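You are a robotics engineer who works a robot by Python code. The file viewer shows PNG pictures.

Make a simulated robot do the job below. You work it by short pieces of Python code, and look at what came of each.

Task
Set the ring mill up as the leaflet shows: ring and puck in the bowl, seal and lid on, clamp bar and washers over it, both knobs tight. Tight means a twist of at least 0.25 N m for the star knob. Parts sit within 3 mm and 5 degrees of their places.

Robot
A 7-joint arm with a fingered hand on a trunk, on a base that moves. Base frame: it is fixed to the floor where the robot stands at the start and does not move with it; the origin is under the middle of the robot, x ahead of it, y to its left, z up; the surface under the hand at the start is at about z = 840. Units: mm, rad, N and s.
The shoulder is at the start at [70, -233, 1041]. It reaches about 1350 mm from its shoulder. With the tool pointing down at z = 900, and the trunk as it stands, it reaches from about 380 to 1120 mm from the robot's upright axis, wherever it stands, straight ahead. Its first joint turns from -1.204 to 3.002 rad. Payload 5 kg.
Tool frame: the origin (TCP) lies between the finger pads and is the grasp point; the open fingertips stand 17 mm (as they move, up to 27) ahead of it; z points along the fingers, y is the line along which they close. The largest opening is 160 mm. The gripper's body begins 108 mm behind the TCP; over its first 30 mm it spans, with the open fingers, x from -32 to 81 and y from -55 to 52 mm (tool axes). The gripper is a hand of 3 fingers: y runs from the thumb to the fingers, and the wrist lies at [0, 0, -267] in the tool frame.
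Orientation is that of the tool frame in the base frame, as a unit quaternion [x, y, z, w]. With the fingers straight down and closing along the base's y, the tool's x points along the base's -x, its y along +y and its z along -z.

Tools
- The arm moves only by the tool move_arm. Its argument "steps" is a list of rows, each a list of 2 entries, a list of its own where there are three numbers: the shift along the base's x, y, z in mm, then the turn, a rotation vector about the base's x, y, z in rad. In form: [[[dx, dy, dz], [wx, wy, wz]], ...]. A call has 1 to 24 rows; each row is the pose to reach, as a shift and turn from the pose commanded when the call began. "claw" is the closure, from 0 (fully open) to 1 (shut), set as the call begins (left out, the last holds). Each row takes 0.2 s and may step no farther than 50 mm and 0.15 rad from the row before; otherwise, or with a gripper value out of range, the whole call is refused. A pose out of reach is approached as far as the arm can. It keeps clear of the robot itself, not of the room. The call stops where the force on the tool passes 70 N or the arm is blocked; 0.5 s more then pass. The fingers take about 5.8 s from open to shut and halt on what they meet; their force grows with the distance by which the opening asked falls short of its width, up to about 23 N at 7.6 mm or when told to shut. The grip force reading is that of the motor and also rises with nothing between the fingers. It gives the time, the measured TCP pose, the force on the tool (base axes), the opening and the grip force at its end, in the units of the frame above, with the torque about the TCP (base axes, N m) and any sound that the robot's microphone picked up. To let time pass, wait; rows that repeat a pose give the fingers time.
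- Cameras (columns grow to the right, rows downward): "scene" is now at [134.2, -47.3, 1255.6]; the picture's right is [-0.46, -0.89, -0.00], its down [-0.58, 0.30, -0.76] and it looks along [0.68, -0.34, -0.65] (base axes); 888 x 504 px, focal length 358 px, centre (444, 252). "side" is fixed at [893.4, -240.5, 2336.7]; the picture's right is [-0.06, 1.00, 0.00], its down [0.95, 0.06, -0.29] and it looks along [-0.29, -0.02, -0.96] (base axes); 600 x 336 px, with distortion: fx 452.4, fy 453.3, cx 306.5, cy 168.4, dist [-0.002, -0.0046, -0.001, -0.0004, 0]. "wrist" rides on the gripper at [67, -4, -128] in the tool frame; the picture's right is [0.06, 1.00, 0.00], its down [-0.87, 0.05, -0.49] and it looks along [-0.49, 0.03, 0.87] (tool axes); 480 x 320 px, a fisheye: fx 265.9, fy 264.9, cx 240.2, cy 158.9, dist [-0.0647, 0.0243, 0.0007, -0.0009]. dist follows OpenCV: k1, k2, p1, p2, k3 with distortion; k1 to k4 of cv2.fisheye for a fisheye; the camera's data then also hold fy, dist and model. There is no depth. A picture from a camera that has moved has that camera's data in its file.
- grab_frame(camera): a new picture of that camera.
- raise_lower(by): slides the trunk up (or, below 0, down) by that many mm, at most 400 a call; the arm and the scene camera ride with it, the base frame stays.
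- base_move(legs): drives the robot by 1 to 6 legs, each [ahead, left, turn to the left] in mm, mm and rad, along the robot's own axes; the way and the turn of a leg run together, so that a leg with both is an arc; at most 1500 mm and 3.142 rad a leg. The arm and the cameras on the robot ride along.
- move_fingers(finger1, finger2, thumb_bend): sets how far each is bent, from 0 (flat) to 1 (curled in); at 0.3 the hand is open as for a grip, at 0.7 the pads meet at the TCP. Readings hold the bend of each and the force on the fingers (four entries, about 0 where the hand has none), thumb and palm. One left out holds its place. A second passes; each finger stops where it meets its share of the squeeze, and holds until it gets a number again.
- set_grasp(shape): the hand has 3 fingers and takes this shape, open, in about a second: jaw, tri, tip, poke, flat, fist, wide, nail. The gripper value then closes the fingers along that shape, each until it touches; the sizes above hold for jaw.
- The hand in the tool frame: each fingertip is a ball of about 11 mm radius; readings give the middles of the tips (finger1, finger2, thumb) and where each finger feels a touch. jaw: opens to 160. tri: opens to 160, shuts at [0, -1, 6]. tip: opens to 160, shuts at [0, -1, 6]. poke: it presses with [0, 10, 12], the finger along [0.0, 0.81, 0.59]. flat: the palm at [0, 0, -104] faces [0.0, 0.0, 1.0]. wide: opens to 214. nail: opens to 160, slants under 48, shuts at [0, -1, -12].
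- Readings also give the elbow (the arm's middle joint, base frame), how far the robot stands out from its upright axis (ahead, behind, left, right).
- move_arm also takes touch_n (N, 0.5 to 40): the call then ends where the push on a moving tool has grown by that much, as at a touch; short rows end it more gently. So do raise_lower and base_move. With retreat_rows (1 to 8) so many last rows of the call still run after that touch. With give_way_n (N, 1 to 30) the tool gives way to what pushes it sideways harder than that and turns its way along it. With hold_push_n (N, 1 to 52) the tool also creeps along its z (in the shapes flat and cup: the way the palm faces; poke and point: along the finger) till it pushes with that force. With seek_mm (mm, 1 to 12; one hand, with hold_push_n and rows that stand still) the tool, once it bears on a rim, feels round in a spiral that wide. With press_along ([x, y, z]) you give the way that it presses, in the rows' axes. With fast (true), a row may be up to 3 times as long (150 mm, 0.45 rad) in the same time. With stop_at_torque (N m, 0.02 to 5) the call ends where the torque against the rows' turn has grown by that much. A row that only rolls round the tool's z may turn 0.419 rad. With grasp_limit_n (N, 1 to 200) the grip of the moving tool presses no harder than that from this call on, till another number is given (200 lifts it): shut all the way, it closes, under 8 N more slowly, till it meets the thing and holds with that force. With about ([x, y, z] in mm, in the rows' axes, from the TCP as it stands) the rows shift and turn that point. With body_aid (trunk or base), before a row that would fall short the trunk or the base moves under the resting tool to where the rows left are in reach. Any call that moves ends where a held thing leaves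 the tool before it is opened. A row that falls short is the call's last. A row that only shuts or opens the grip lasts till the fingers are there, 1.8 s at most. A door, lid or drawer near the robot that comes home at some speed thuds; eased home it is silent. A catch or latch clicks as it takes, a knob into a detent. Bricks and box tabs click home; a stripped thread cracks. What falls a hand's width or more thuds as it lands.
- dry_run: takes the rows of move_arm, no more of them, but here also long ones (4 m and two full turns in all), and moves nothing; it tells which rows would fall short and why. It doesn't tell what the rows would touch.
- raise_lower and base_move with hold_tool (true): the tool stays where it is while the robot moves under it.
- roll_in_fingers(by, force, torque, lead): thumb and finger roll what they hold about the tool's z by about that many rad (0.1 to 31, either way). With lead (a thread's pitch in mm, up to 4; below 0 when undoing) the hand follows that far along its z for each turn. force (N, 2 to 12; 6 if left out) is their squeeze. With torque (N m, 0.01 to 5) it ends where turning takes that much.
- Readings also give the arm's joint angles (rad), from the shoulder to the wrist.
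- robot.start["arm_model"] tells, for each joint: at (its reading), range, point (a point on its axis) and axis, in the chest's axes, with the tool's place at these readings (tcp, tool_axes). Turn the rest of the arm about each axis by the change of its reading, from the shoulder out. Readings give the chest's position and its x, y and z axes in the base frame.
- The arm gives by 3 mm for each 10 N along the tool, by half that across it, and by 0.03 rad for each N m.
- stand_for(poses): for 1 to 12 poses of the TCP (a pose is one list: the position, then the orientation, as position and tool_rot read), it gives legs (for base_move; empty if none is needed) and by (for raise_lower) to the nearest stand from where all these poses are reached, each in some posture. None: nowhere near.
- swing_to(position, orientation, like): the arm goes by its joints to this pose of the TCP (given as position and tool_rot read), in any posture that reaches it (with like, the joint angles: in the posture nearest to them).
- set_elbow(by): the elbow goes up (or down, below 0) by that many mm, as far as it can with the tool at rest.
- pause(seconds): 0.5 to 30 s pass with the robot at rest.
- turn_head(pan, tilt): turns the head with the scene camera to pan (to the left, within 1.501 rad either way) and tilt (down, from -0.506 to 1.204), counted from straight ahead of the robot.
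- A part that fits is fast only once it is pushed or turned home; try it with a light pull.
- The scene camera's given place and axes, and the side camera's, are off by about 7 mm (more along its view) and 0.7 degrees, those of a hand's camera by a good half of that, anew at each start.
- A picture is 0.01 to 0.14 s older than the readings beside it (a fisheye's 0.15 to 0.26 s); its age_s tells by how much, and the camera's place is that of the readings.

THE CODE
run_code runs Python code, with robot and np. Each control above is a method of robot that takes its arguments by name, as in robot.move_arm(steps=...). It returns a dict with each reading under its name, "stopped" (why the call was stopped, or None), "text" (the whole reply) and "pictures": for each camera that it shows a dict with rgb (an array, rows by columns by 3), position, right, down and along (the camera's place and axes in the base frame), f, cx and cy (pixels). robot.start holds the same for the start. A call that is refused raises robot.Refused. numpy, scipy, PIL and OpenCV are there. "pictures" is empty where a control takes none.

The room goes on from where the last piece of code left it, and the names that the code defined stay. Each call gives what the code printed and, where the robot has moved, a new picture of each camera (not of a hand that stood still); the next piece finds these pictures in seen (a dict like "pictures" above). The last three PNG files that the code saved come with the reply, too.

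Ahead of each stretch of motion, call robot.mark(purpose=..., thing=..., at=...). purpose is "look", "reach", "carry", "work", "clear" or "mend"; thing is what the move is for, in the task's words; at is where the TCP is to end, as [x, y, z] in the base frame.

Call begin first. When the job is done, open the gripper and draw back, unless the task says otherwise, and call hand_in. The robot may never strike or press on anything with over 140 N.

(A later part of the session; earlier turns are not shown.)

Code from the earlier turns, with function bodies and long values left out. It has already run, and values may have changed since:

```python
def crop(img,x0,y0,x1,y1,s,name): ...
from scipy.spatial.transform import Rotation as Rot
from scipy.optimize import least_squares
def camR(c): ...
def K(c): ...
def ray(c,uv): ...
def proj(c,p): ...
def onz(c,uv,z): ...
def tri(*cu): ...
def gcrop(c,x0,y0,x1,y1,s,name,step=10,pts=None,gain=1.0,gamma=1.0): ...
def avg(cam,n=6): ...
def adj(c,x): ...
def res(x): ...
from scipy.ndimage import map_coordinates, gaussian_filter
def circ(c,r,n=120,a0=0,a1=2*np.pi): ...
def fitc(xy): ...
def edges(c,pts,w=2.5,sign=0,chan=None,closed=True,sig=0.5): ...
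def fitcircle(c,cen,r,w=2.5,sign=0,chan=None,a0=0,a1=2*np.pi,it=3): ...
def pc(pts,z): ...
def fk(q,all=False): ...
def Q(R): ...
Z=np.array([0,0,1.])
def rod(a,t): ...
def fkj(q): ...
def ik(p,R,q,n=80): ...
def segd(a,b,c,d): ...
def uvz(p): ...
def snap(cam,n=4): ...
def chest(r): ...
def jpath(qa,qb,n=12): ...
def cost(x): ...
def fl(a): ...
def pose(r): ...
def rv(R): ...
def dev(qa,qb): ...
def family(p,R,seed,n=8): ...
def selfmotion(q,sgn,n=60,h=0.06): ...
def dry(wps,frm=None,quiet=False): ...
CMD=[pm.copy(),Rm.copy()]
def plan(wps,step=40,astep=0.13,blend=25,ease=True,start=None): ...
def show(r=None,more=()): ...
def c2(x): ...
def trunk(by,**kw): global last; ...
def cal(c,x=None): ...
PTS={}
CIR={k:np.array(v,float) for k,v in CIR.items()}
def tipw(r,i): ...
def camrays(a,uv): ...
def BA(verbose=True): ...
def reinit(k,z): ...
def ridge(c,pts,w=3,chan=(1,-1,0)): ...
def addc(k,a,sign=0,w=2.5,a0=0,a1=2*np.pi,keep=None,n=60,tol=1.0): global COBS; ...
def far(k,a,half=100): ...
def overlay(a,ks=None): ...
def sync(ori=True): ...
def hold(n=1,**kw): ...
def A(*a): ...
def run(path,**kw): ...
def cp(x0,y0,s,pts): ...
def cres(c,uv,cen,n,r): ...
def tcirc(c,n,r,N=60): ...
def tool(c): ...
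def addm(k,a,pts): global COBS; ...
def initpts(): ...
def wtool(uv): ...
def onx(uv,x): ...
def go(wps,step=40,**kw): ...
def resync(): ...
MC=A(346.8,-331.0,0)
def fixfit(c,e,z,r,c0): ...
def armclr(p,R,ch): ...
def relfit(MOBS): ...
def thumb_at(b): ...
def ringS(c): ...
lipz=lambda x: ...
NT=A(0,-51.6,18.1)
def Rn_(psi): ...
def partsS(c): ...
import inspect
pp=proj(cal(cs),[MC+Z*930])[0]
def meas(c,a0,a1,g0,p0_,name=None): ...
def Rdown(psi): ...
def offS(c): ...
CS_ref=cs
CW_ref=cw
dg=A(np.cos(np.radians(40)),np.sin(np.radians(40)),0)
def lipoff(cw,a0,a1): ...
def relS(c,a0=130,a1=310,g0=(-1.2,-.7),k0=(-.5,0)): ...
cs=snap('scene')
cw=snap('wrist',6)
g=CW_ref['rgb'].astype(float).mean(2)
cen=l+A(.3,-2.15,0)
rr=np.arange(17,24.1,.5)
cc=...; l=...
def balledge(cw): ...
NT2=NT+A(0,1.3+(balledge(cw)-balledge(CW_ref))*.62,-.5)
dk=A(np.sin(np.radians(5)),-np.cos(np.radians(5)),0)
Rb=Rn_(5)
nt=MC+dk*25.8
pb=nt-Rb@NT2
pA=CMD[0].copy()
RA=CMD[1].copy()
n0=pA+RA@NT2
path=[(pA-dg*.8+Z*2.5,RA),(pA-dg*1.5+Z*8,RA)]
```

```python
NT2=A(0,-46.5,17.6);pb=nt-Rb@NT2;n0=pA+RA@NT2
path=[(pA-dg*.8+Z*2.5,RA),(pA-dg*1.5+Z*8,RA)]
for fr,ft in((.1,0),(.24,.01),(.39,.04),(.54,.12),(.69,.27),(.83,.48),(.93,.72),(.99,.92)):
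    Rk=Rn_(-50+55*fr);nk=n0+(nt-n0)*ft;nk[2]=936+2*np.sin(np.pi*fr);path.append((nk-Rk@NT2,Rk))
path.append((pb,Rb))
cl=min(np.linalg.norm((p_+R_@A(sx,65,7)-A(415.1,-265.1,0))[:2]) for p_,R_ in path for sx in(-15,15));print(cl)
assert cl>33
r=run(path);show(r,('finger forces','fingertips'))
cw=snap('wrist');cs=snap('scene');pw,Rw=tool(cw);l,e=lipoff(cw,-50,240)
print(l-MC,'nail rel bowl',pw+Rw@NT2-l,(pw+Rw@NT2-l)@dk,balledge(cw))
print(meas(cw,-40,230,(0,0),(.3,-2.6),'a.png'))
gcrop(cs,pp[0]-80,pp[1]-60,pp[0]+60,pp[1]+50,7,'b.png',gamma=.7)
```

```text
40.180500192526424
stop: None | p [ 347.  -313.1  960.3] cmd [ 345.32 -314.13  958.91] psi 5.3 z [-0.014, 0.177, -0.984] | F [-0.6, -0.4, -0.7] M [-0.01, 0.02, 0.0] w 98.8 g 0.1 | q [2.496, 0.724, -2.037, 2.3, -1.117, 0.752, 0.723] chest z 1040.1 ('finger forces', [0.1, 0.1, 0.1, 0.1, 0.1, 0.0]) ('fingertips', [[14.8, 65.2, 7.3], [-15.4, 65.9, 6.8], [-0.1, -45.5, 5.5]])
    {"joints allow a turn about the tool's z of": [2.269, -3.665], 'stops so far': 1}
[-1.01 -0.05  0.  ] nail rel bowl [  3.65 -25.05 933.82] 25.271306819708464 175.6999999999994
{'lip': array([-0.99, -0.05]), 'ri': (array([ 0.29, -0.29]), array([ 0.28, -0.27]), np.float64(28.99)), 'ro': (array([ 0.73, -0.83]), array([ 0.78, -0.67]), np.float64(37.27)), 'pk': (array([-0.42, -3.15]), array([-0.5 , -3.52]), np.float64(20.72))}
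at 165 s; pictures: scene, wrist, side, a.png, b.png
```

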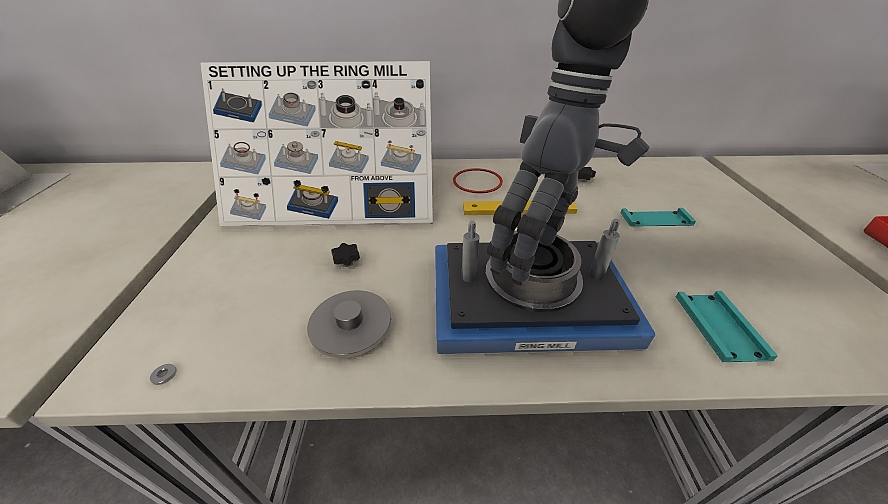

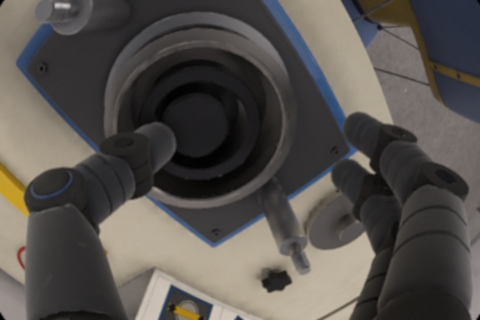

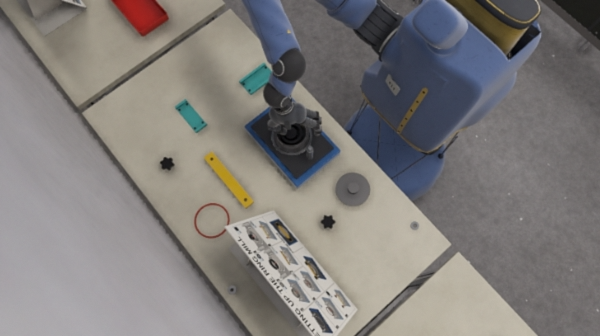

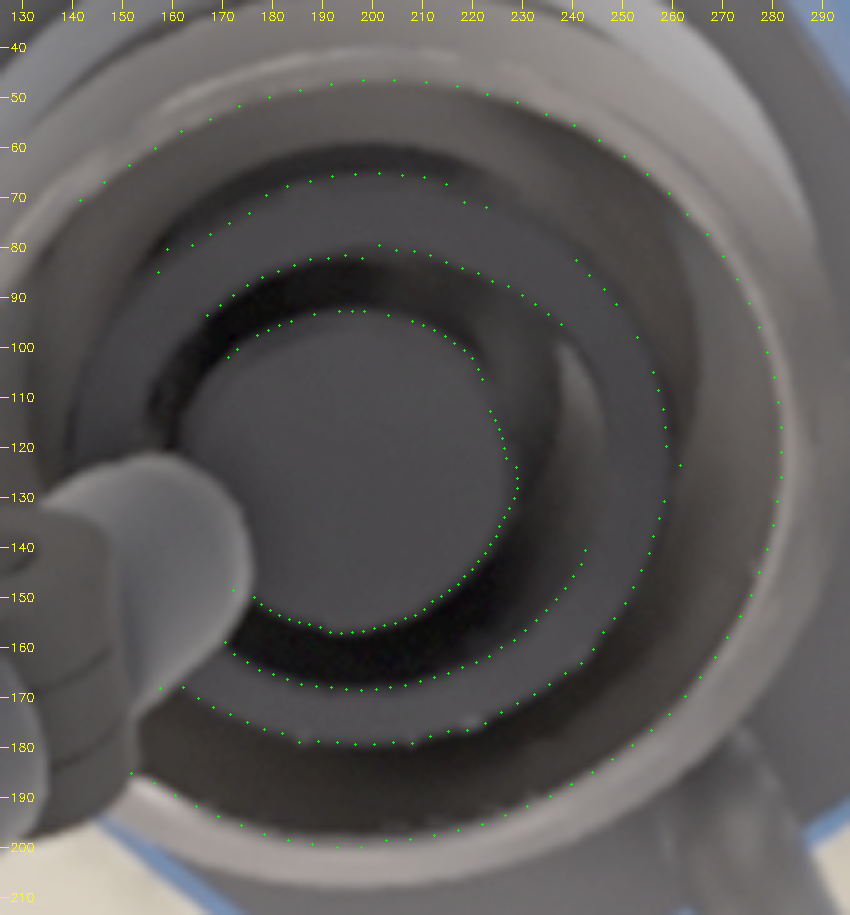

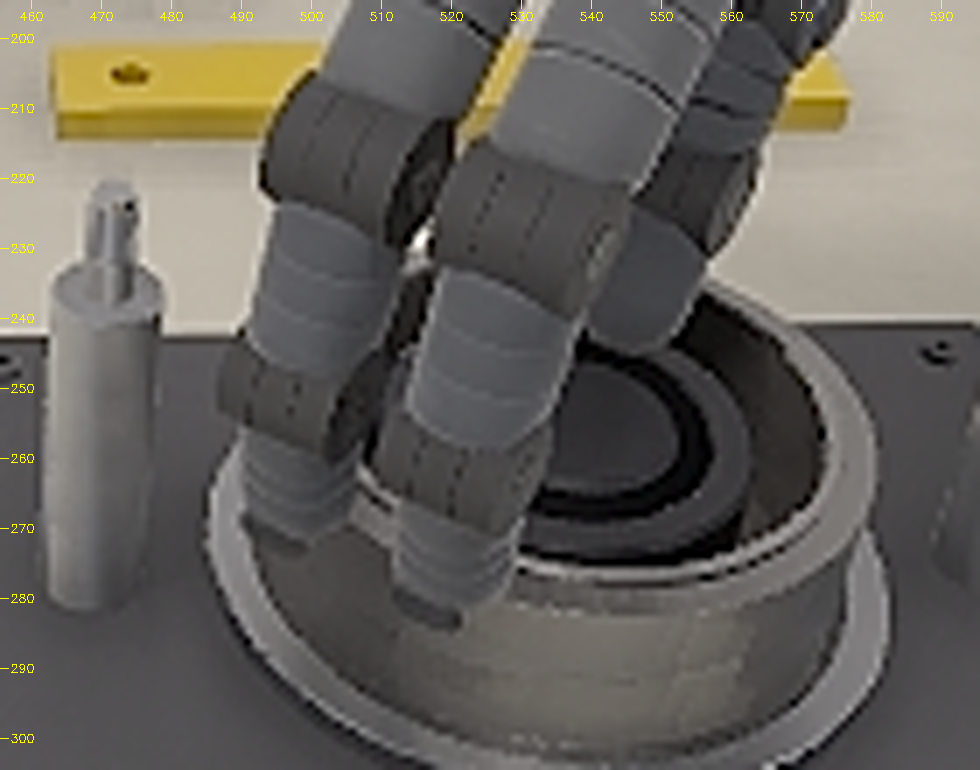

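```python
pA=CMD[0].copy();RA=CMD[1].copy();sh=-dk*1.7+A(-1.2,0,0)
r=run([(pA+sh*.8-Z*2.5,RA),(pA+sh-Z*4.6,RA),(pA+sh-Z*6.0,RA),(pA+sh-Z*6.9,RA),(pA+sh-Z*7.6,RA)],touch_n=3.5);show(r,('finger forces','fingertips'))
def state():
    global cw
    cw=snap('wrist',3);pw,Rw=tool(cw);l,e=lipoff(cw,-50,240);be=balledge(cw)
    n_=pw+Rw@A(0,-50.3+(be-173.5)*.62,17.8)-l;m=meas(cw,-40,230,(0,0),(0,-1.5),'a.png')
    print('nail',n_,n_@dk,be,'ring',m['ri'][0],'puck',m['pk'][0]);return m
m=state()
```

```text
stop: None | p [ 344.9 -312.7  953.5] cmd [ 343.98 -312.43  951.31] psi 5.3 z [-0.012, 0.171, -0.985] | F [0.5, -1.5, 1.2] M [-0.07, 0.0, 0.0] w 95.7 g 0.6 | q [2.489, 0.726, -2.035, 2.313, -1.114, 0.737, 0.731] chest z 1040.1 ('finger forces', [0.0, 0.0, 0.0, 0.1, 1.5, 0.0]) ('fingertips', [[14.8, 65.2, 7.3], [-15.4, 65.9, 6.8], [0.2, -42.9, 4.7]])
    {'touch': [None, None, [0.0, -45.7, 17.4]], "joints allow a turn about the tool's z of": [2.269, -3.665], 'stops so far': 1}
nail [  1.91 -23.28 928.03] 23.3531355254357 180.29999999999913 ring [ 0.12 -0.24] puck [-0.4  -2.66]
at 166 s; pictures: scene, wrist, side, a.png
```

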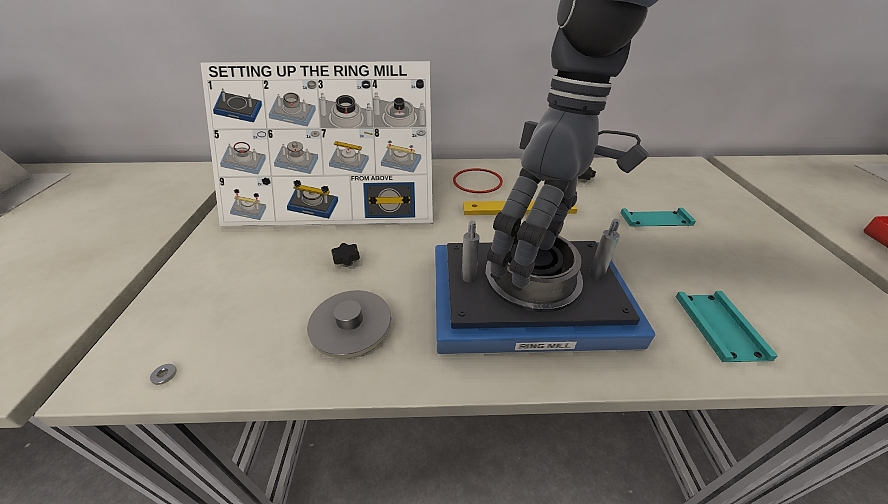

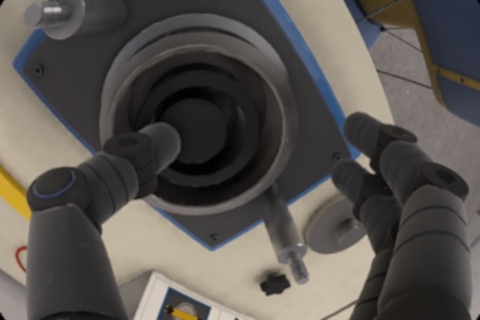

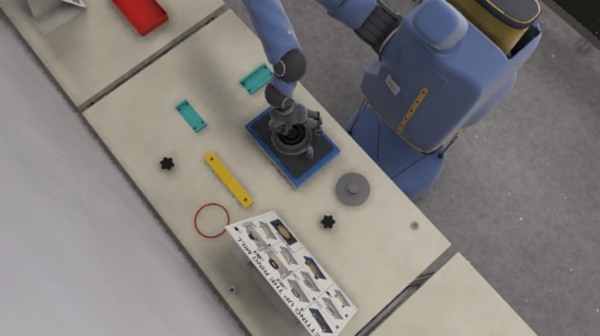

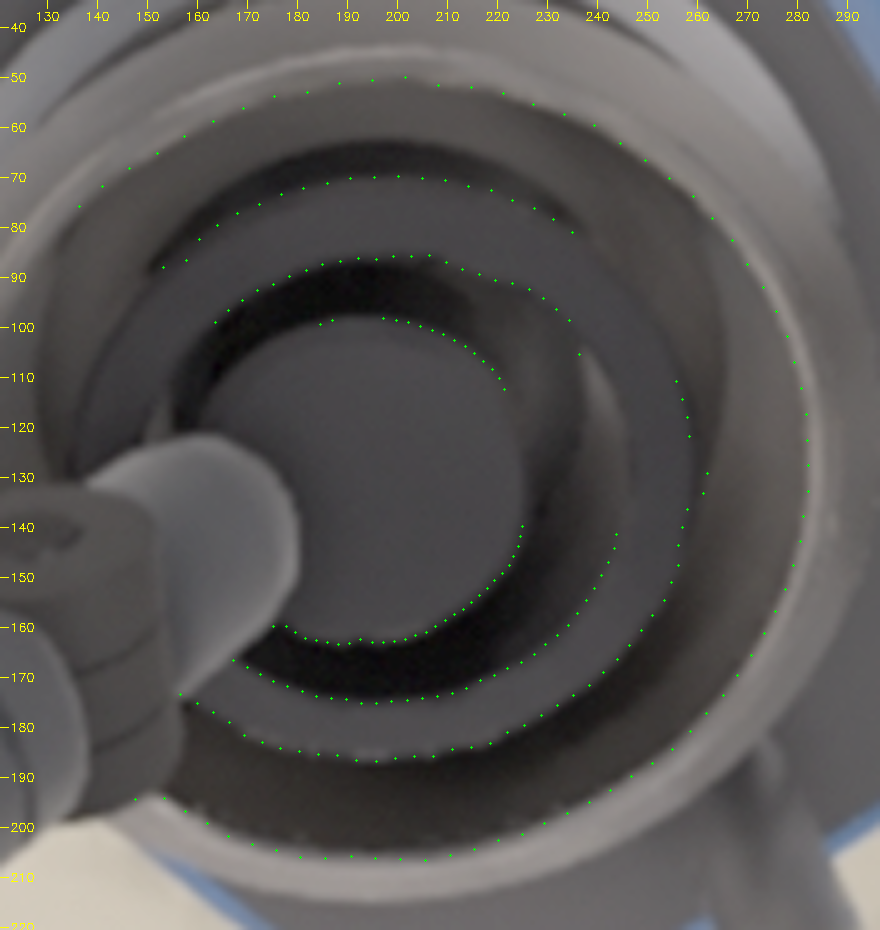

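```python
tb=.547
last=robot.move_fingers(thumb_bend=tb);print(last['fingertips'][2],last['finger forces'][4],last['contact_force'],last.get('touch'))
m=state();print(meas(cw,-40,230,(0,0),m['pk'][0]))
```

```text
[-0.1, -41.6, 5.7] 7.3 [1.2, -2.2, 6.5] [None, None, [-0.4, -44.6, 16.5]]
nail [  2.31 -21.89 928.17] 22.003655346479412 182.699999999999 ring [ 0.01 -0.08] puck [-0.87 -1.87]
{'lip': array([0.87, 0.48]), 'ri': (array([ 0.01, -0.08]), array([ 0.03, -0.  ]), np.float64(28.87)), 'ro': (array([ 0.13, -0.52]), array([ 0.07, -0.78]), np.float64(37.71)), 'pk': (array([-0.94, -1.81]), array([-0.58, -2.43]), np.float64(20.84))}
at 167 s; pictures: scene, wrist, side, a.png
```

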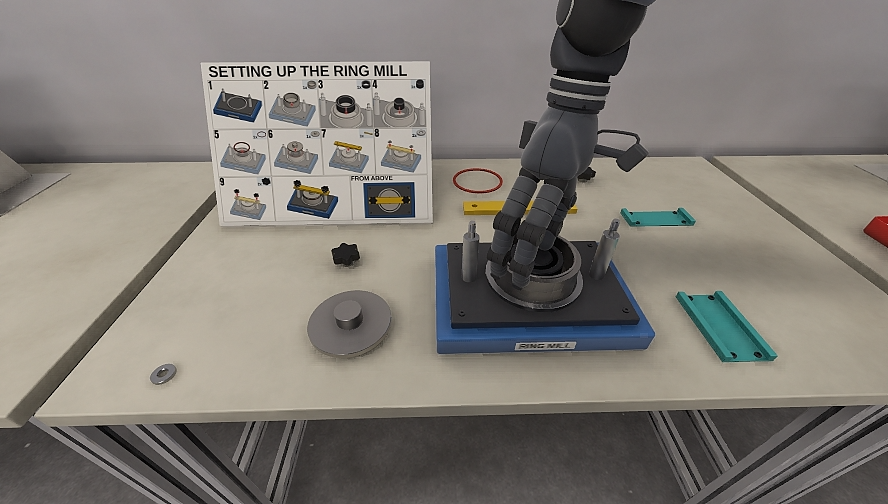

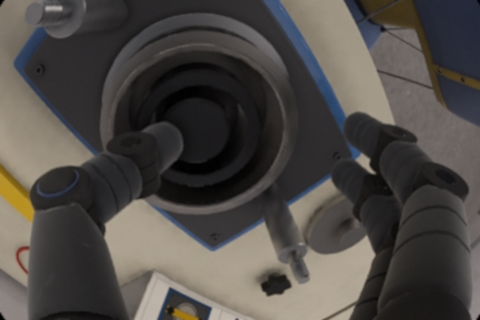

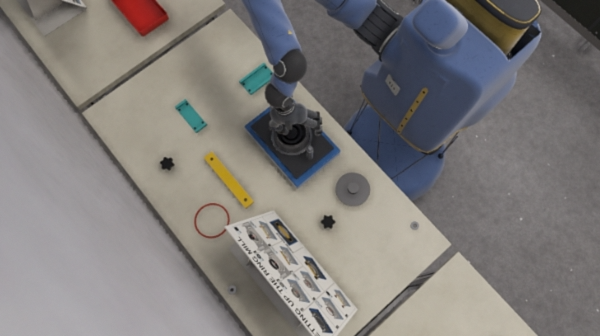

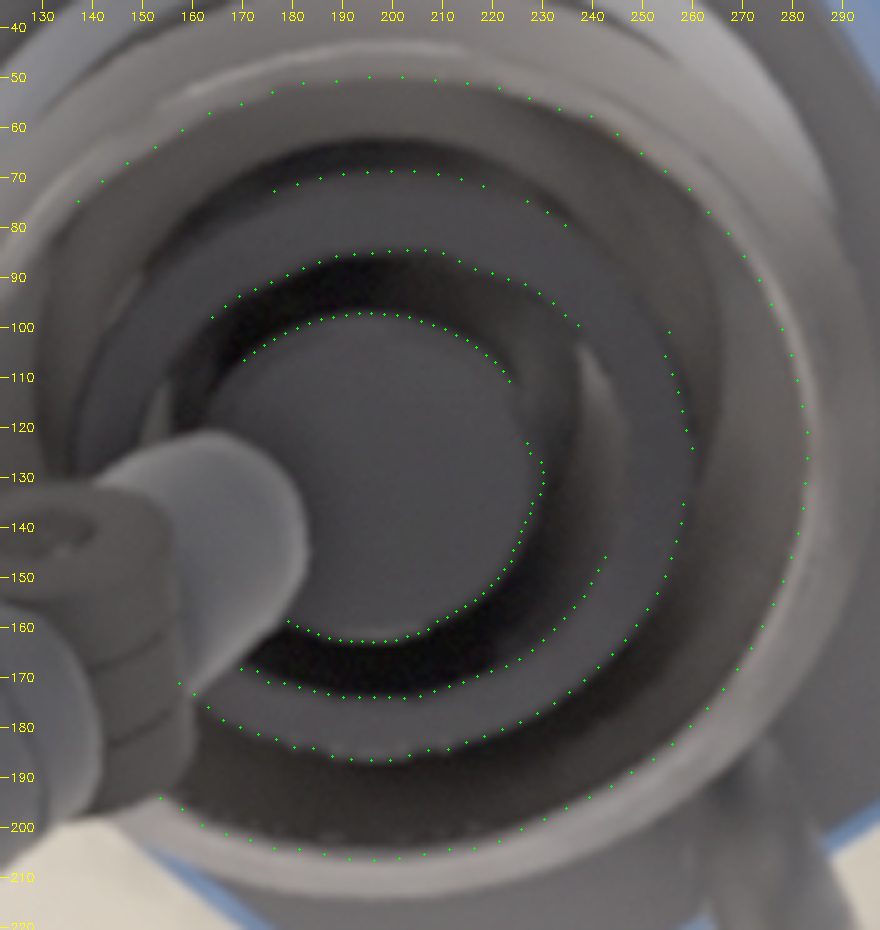

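```python
tb=.553
last=robot.move_fingers(thumb_bend=tb);print(last['fingertips'][2],last['finger forces'][4],last['contact_force'],last.get('touch'))
m=state();print(meas(cw,-40,230,(0,0),m['pk'][0]))
```

```text
[-0.1, -41.6, 5.7] 7.1 [1.1, -2.4, 5.7] [None, None, [0.4, -43.9, 16.6]]
nail [  1.83 -20.99 928.27] 21.06775427058502 184.2999999999989 ring [-0.08 -0.01] puck [-0.11 -1.65]
{'lip': array([1.24, 0.52]), 'ri': (array([-0.08, -0.01]), array([-0.07,  0.06]), np.float64(28.88)), 'ro': (array([ 0.01, -0.22]), array([ 0.01, -0.38]), np.float64(37.58)), 'pk': (array([-0.12, -1.64]), array([-0.49, -1.98]), np.float64(20.69))}
at 168 s; pictures: scene, wrist, side, a.png
```

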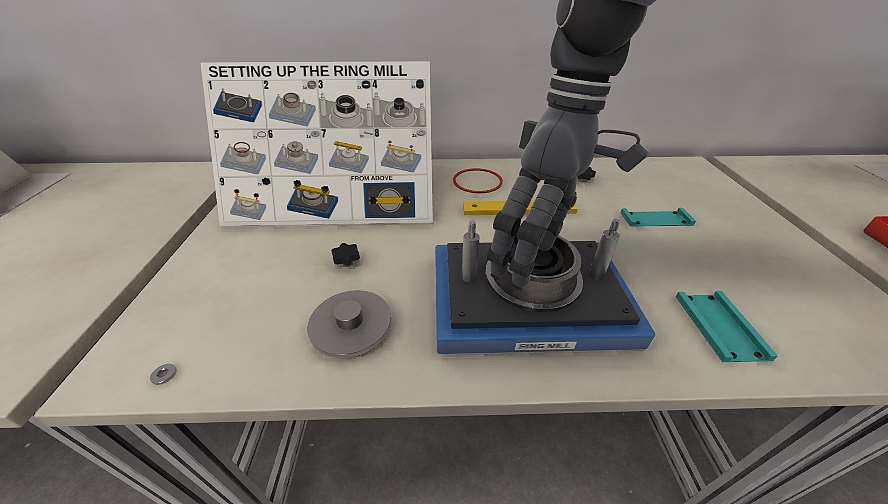

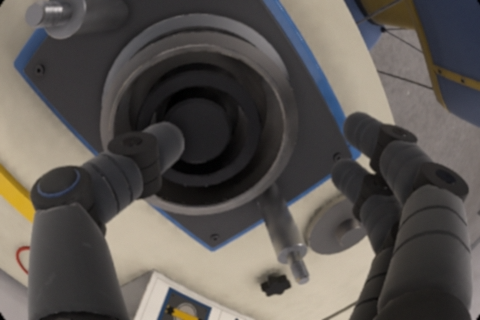

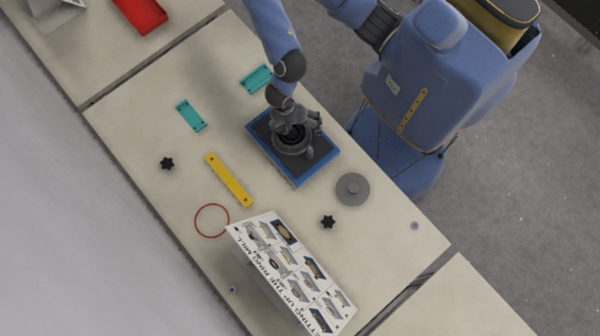

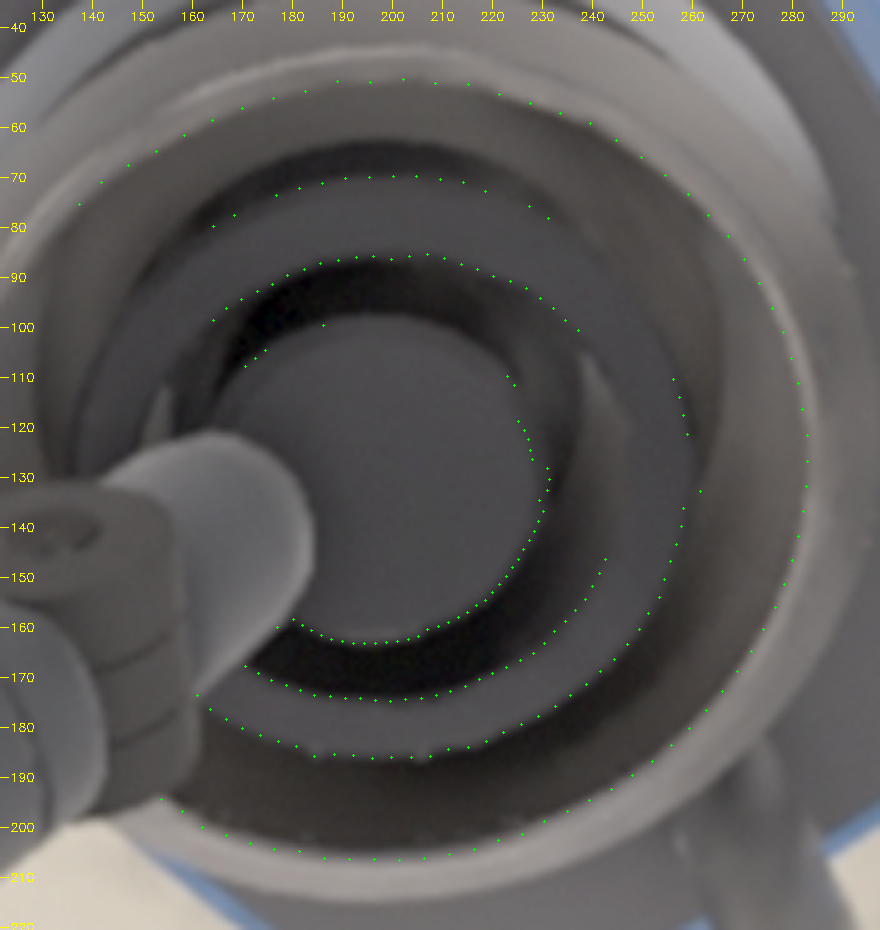

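```python
robot.mark(purpose='clear',thing='puck',at=[385,-335,1045])
pA=CMD[0].copy();RA=CMD[1].copy()
path=[(pA+Z*3,RA),(pA+Z*10,RA)]
path+=plan([(pA+Z*70,Rdown(2)@Rot.from_rotvec([np.radians(-4),0,0]).as_matrix()),(A(385,-335,1045),Rdown(0))],step=28,blend=14,start=path[-1])
r=run(path);show(r)
cs=snap('scene');cw=snap('wrist')
m=meas(cw,0,360,(0,0),(0,-1));print(meas(cw,0,360,(0,0),m['pk'][0],'a.png'));print(ringS(cs));print(meas(cs,0,360,(0,0),(-.8,.5),'b.png'))
```

```text
stop: None | p [ 386.  -334.3 1047. ] cmd [ 385. -335. 1045.] psi 0.1 z [-0.004, 0.004, -1.0] | F [-1.0, -0.5, -0.6] M [-0.02, 0.0, -0.02] w 92.1 g 0.2 | q [2.613, 0.592, -2.021, 2.169, -1.246, 0.796, 0.723] chest z 1040.5
    {"joints allow a turn about the tool's z of": [2.269, -3.84], 'stops so far': 1}
{'lip': array([ 2.05, -2.26]), 'ri': (array([ 0.42, -0.15]), array([ 0.38, -0.19]), np.float64(29.14)), 'ro': (array([0.31, 0.14]), array([0.35, 0.16]), np.float64(37.37)), 'pk': (array([-0.32,  0.81]), array([-0.19,  0.9 ]), np.float64(20.03))}
[0.26 0.32]
{'lip': array([ 0.11, -0.65]), 'ri': (array([0.18, 0.37]), array([0.18, 0.38]), np.float64(28.9)), 'ro': (array([0.1 , 1.36]), array([-0.05,  2.31]), np.float64(38.41)), 'pk': (array([-0.78,  2.28]), array([-0.92,  2.07]), np.float64(21.0))}
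at 170 s; pictures: scene, wrist, side, a.png, b.png
```

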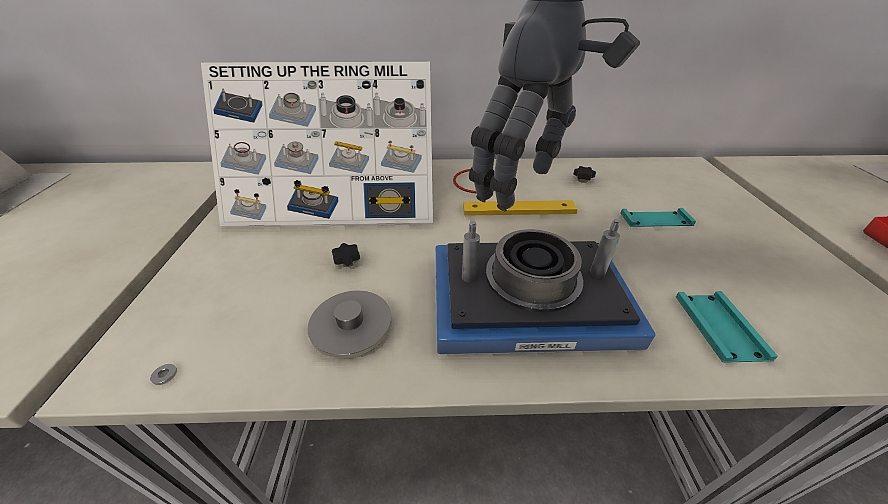

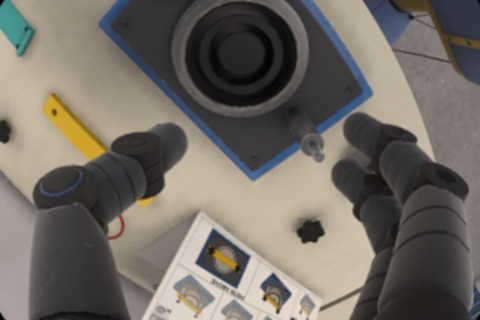

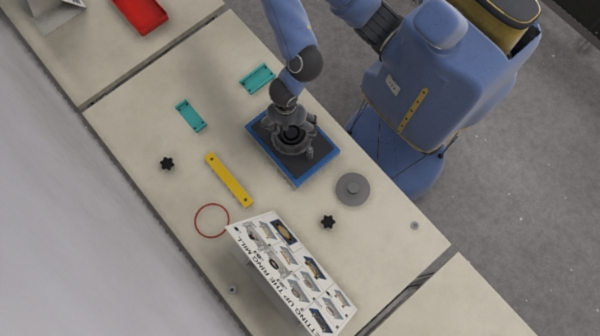

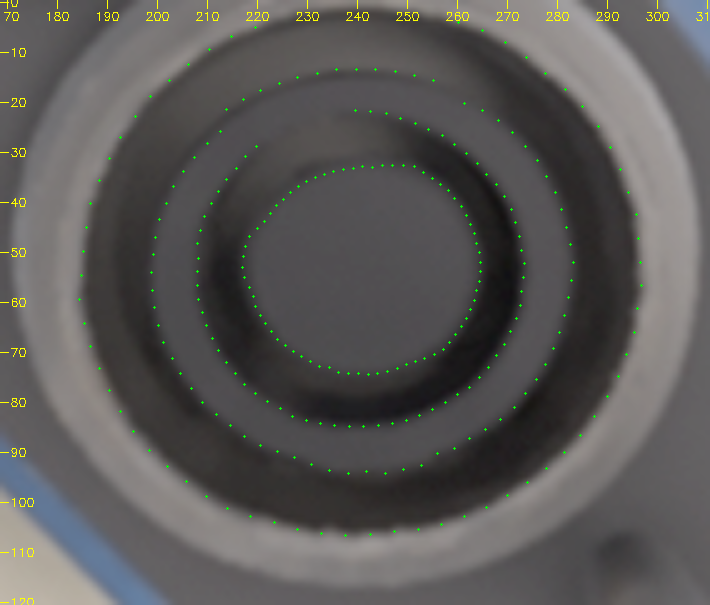

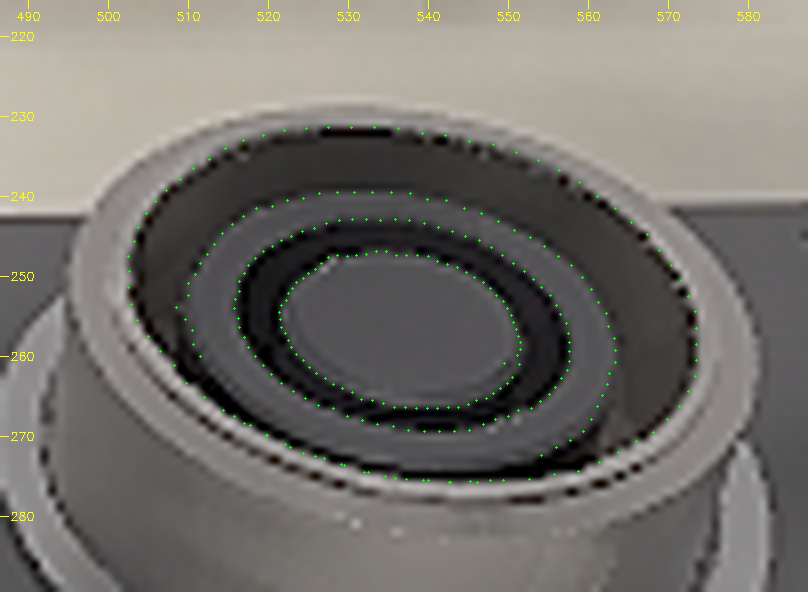

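```python
CS_bowl=cs;CW_bowl=cw
SE=A(644.5,-581,0)
Rs_=Rdown(0)@Rot.from_rotvec([np.radians(-1.7),0,0]).as_matrix()
resync()
path=plan([(A(500,-445,1020),Rs_),(SE+A(-25,22,945),Rs_),(SE+Z*895,Rs_)],step=40,blend=25)
print(dry(path));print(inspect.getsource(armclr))
print(armclr(SE+Z*860,Rs_,chest(last)))
```

```text
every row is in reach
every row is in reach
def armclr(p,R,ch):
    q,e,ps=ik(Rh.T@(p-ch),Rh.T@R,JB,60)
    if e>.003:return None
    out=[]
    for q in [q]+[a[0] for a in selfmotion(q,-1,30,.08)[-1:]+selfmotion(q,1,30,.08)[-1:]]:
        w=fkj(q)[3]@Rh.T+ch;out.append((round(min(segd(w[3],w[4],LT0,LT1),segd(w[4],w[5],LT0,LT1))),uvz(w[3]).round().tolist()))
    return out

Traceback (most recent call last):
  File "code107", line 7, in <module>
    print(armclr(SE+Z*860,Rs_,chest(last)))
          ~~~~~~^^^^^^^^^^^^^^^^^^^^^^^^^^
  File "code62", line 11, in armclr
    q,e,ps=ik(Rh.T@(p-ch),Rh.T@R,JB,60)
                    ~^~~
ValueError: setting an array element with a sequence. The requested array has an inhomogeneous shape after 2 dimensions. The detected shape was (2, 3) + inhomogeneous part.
at 170 s; pictures: scene, wrist, side
```

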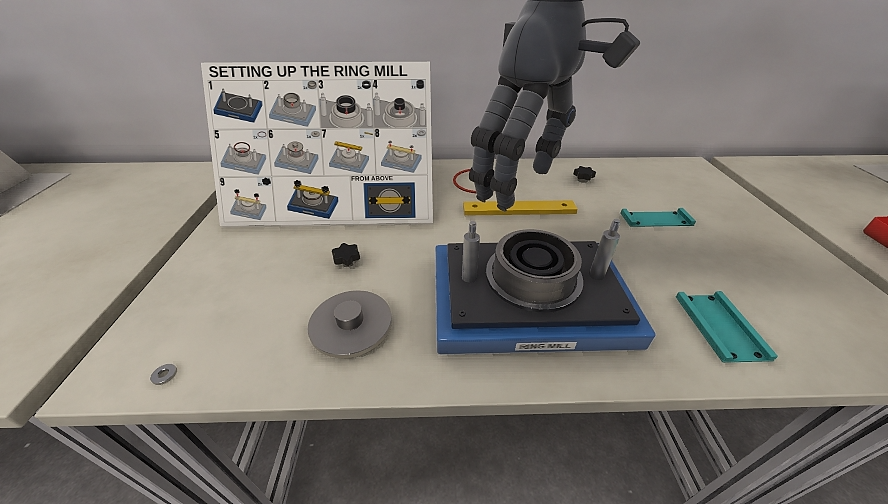

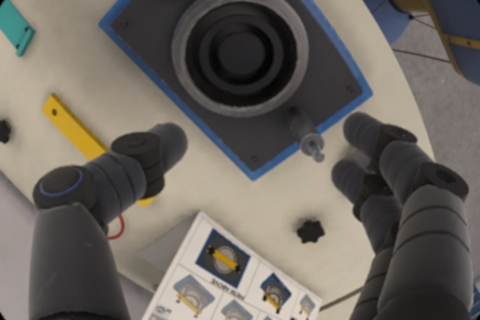

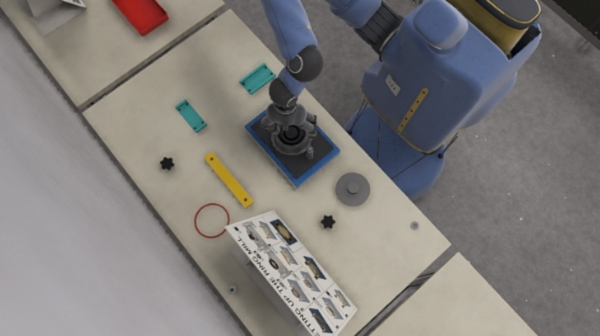

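```python
ac=armclr(SE+Z*860,Rs_,np.array(last['chest position']));print(ac)
assert ac[0][0]>90
robot.mark(purpose='reach',thing='seal',at=[644.5,-581,860])
r=run(path,claw=0.38);show(r,('fingertips',))
cw=snap('wrist',6);cs=snap('scene')
gcrop(cw,120,0,360,200,5,'a.png',step=20)
```

```text
[(118, [-186.0, 511.0, 1313.0]), (120, [-217.0, 534.0, 1248.0]), (118, [-135.0, 484.0, 1372.0])]
stop: None | p [ 644.7 -579.4  893.7] cmd [ 644.5 -581.   895. ] psi 0.2 z [0.004, 0.028, -1.0] | F [-0.8, 0.3, -0.2] M [-0.02, -0.03, 0.0] w 101.0 g 0.1 | q [2.18, 0.284, -2.26, 1.365, -1.197, 0.688, 0.213] chest z 1040.6 ('fingertips', [[15.1, 60.1, 5.5], [-15.4, 61.1, 7.2], [-0.5, -63.2, 5.1]])
    {"joints allow a turn about the tool's z of": [2.793, -3.316], 'stops so far': 1}
at 173 s; pictures: scene, wrist, side, a.png
```

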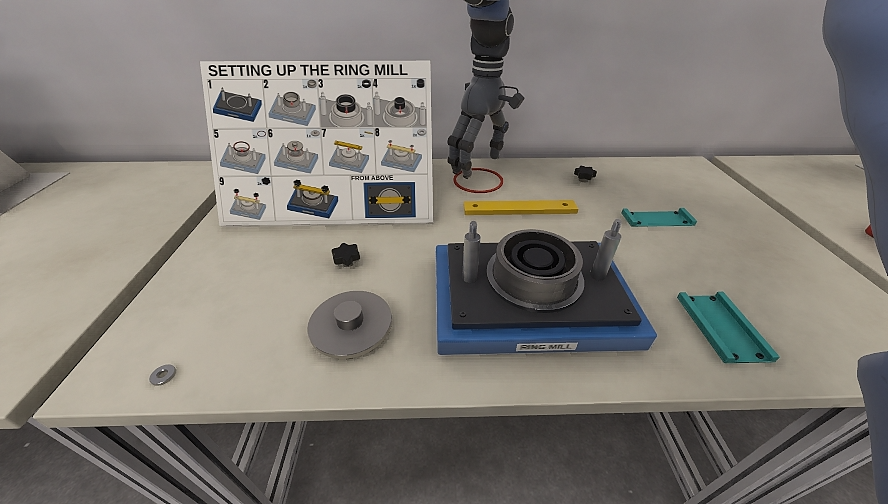

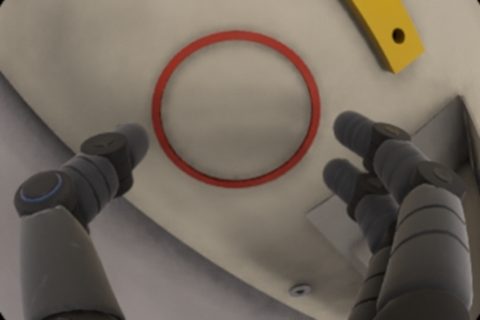

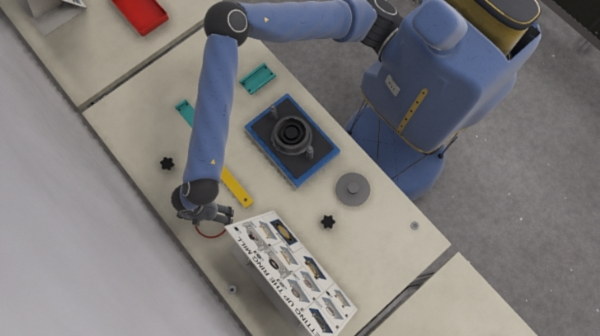

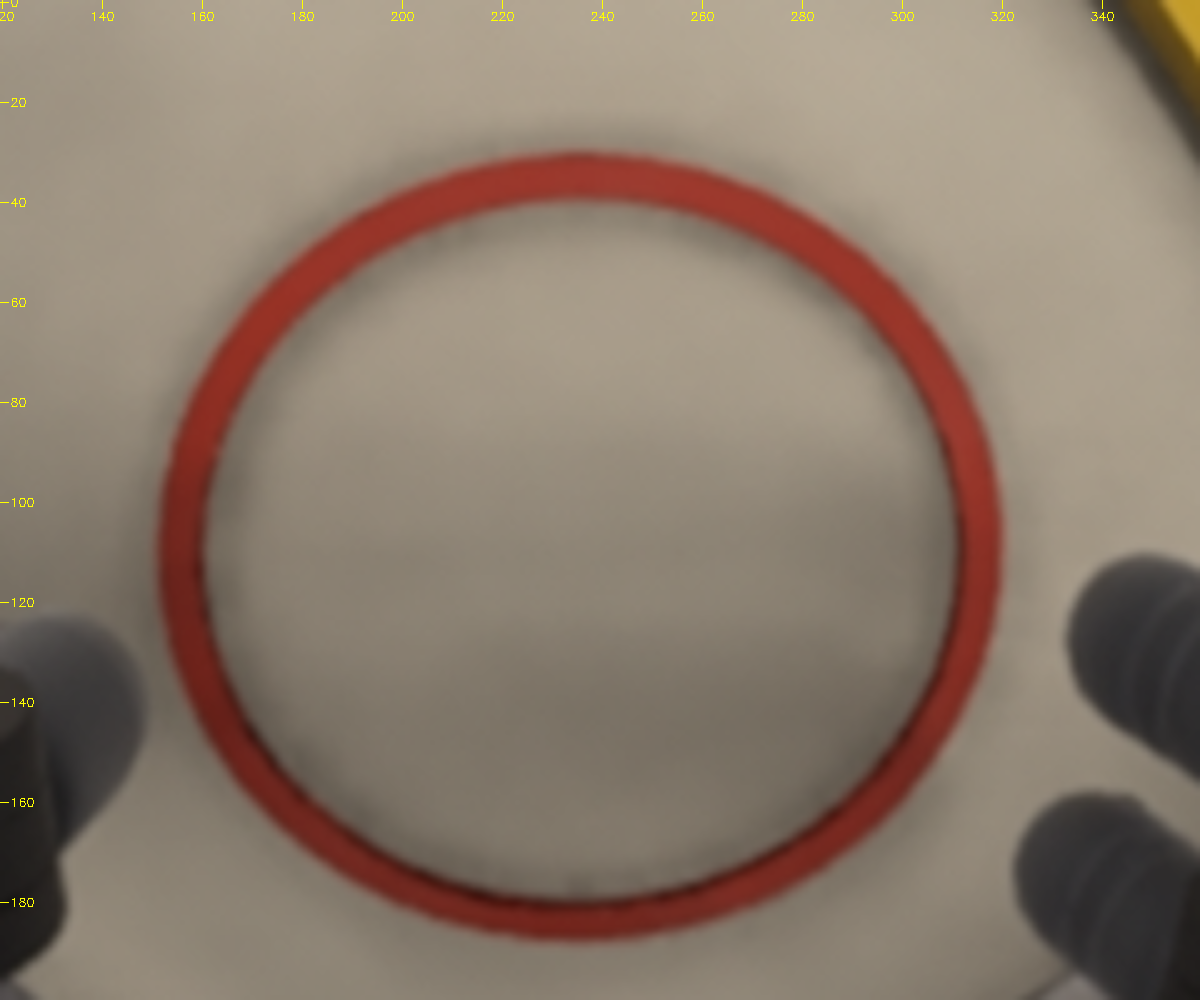

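```python
CW_seal=cw
cc=cal(cw);red=[0,.5,.5]
co,ro,er,eo=fitcircle(cc,SE+Z*843,59.3,4,1,red);print(co,ro,er)
ci,ri,er,ei=fitcircle(cc,co,53,3,-1,red);print(ci,ri,er)
Po=onz(cc,eo,843);Pi=onz(cc,ei,843)
ai=np.degrees(np.arctan2(*(Pi-co)[:,1::-1].T));rad=np.linalg.norm((Pi-co)[:,:2],axis=1)
n_=(Pi-co)[:,:2]/rad[:,None];tn=((Pi-cc['position'])[:,:2]*n_).sum(1)/(cc['position'][2]-843)
k_=np.polyfit(np.maximum(tn,0),rad,1);print('thick, ri',k_)
pw,Rw=tool(cw);print('tool',pw,'seal in tool',Rw.T@(co-pw))
gcrop(cw,280,270,325,310,16,'b.png',step=5)
print(onz(cc,[[301,290]],843))
gcrop(cs,440,155,515,200,14,'c.png',step=5)
```

```text
[ 644.8  -578.89  843.  ] 59.30798885495958 0.07545179990468398
[ 643.82 -579.01  843.  ] 52.23613192044363 0.05612969691964409
thick, ri [-2.74 53.1 ]
tool [ 644.66 -579.09  893.26] seal in tool [ 0.08 -1.18 50.24]
[ 863.85 -485.42  843.  ]
at 173 s; pictures: b.png, c.png
```

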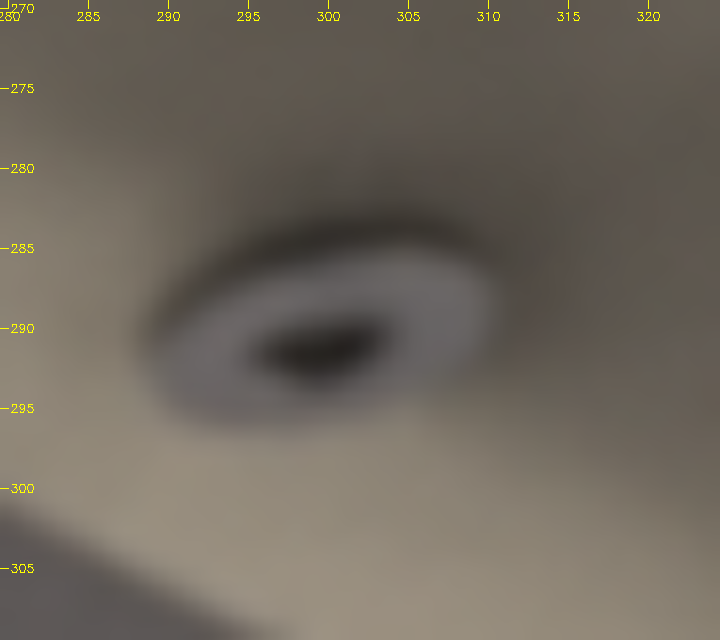

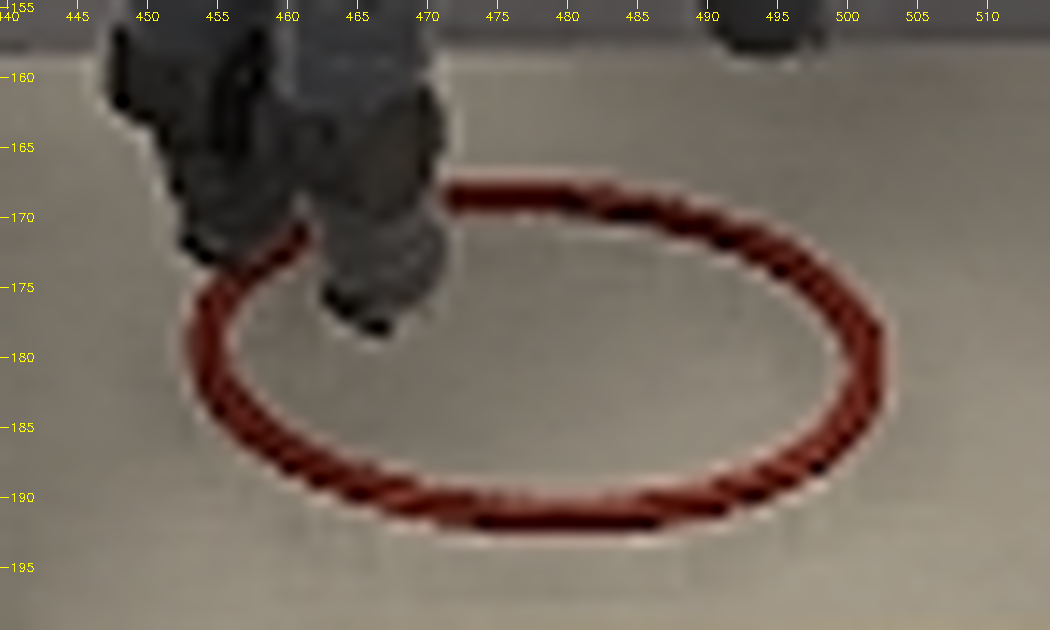

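```python
last=robot.move_fingers(finger1=.395,finger2=.395,thumb_bend=.52);print(last['fingertips'])
Rs_=Rdown(0)@Rot.from_rotvec([np.radians(-.6),0,0]).as_matrix()
SE=A(co[0],co[1],0);off=CMD[0]-pw;print('cmd-pic',off)
pg=SE+A(0,-12.5,0)+A(off[0],off[1],0)*.6
path=plan([(pg+Z*868,Rs_)],step=12)
r=run(path);show(r,('fingertips',))
cw=snap('wrist',4);cc=cal(cw);pw,Rw=tool(cw)
def sealfit(cw,cen,z):
    cc=cal(cw);g=A(cen[0],cen[1],z)
    for i in range(3):
        e=edges(cc,circ(g,59.3,120),4-i,-1,[1,-.6,-.6]);g,er=fixfit(cc,e,z,59.3,g)
    return g,er,e
g,er,e=sealfit(cw,SE,843);print(g,er,'in tool',Rw.T@(g-pw))
gcrop(cw,100,20,400,240,4,'a.png',step=20,pts=e)
```

```text
[[14.7, 69.9, 5.6], [-15.4, 70.6, 5.7], [0.1, -47.2, 4.0]]
cmd-pic [-0.16 -1.91  1.74]
stop: None | p [ 645.3 -593.   868.6] cmd [ 644.71 -592.53  868.  ] psi 0.2 z [0.006, 0.018, -1.0] | F [0.2, 0.1, -0.3] M [0.0, -0.02, 0.05] w 103.9 g 0.0 | q [2.15, 0.288, -2.267, 1.358, -1.178, 0.654, 0.211] chest z 1040.5 ('fingertips', [[14.9, 72.1, 5.7], [-14.9, 72.1, 6.6], [0.8, -45.4, 3.9]])
    {"joints allow a turn about the tool's z of": [2.793, -3.316], 'stops so far': 1}
[ 643.24 -582.71  843.  ] 0.5878765598536262 in tool [ 2.45  9.73 24.48]
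at 176 s; pictures: scene, wrist, side, a.png
```

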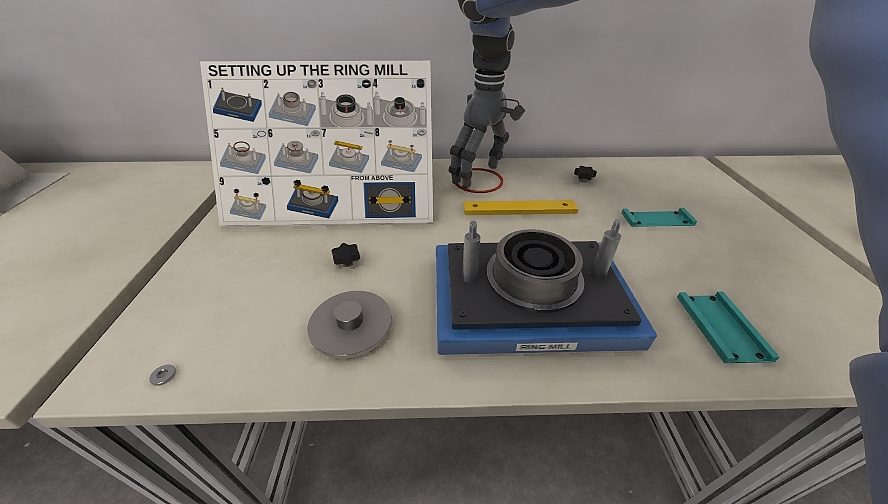

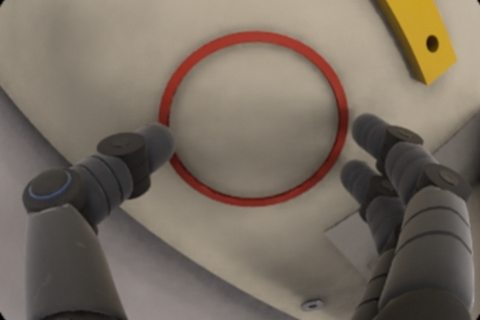

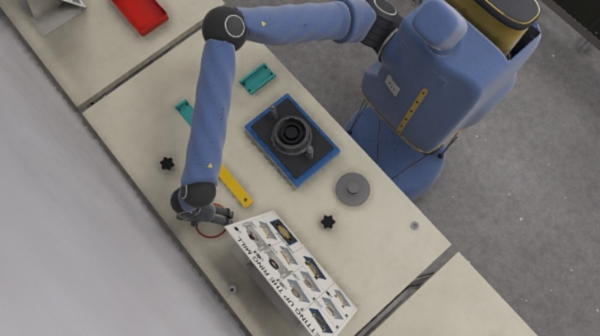

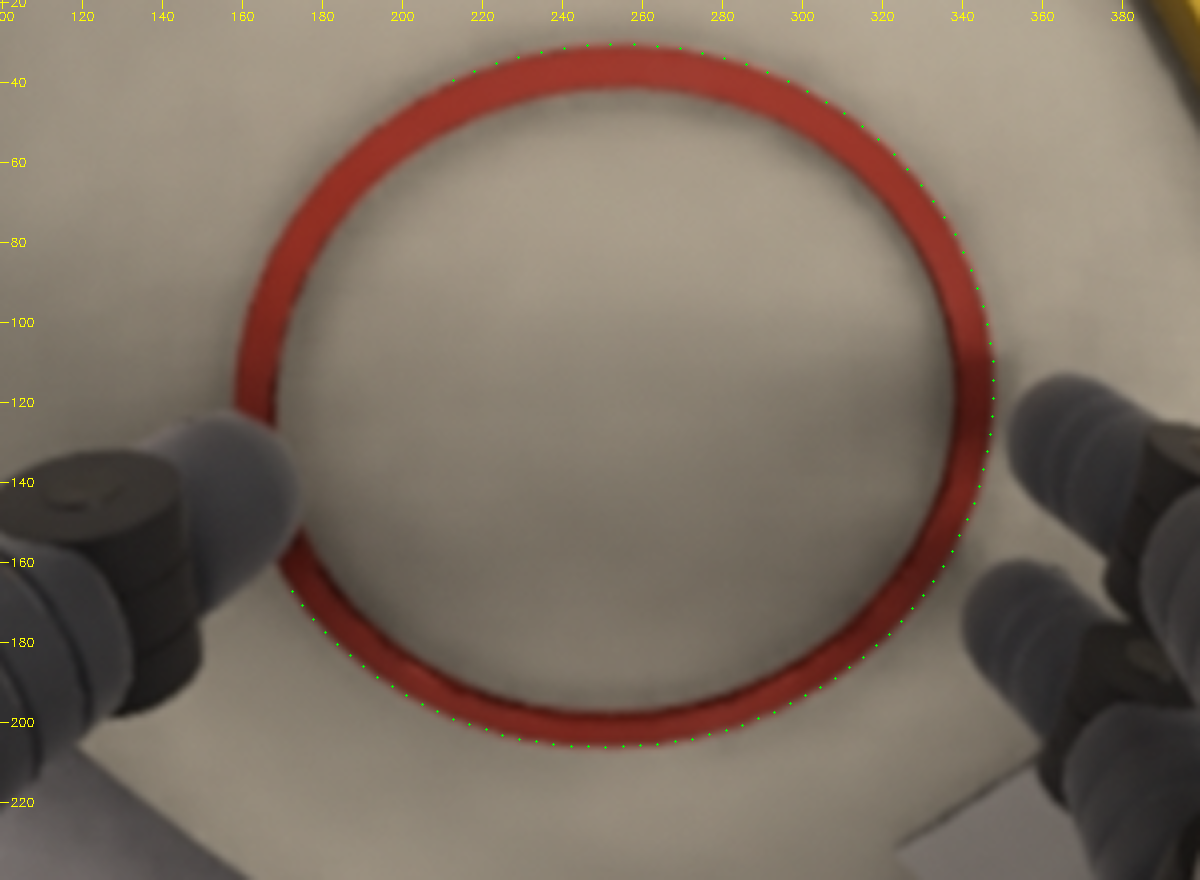

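```python
def cfit3(cw,g,r,sign,chan=None,a0=0,a1=360,w=4):
    cc=cal(cw);g=np.array(g,float)
    for i in range(5):
        e=edges(cc,circ(g,r,120,np.radians(a0),np.radians(a1)),w if i<3 else 2,sign,chan);D_=ray(cc,e);o=cc['position']
        f=lambda x:np.linalg.norm(o[:2]+D_[:,:2]*((x[2]-o[2])/D_[:,2])[:,None]-x[:2],axis=1)-r
        s=least_squares(f,g,loss='soft_l1',f_scale=.3);g=s.x
    return g,np.median(abs(s.fun)),e
g,er,e=cfit3(cw,g,59.3,-1,[1,-.6,-.6]);print(g,er,len(e),'in tool',Rw.T@(g-pw))
g,er,e=cfit3(cw,g,59.3,1,[0,.5,.5],w=2);print(g,er,len(e),'in tool',Rw.T@(g-pw),Rw[:,2])
```

```text
[ 644.51 -581.49  840.71] 0.05992240313119268 112 in tool [ 1.18 10.91 26.79]
[ 644.47 -581.52  840.89] 0.06889683247864298 112 in tool [ 1.21 10.87 26.61] [ 0.    0.02 -1.  ]
at 176 s; pictures: none, as the robot has not moved
```

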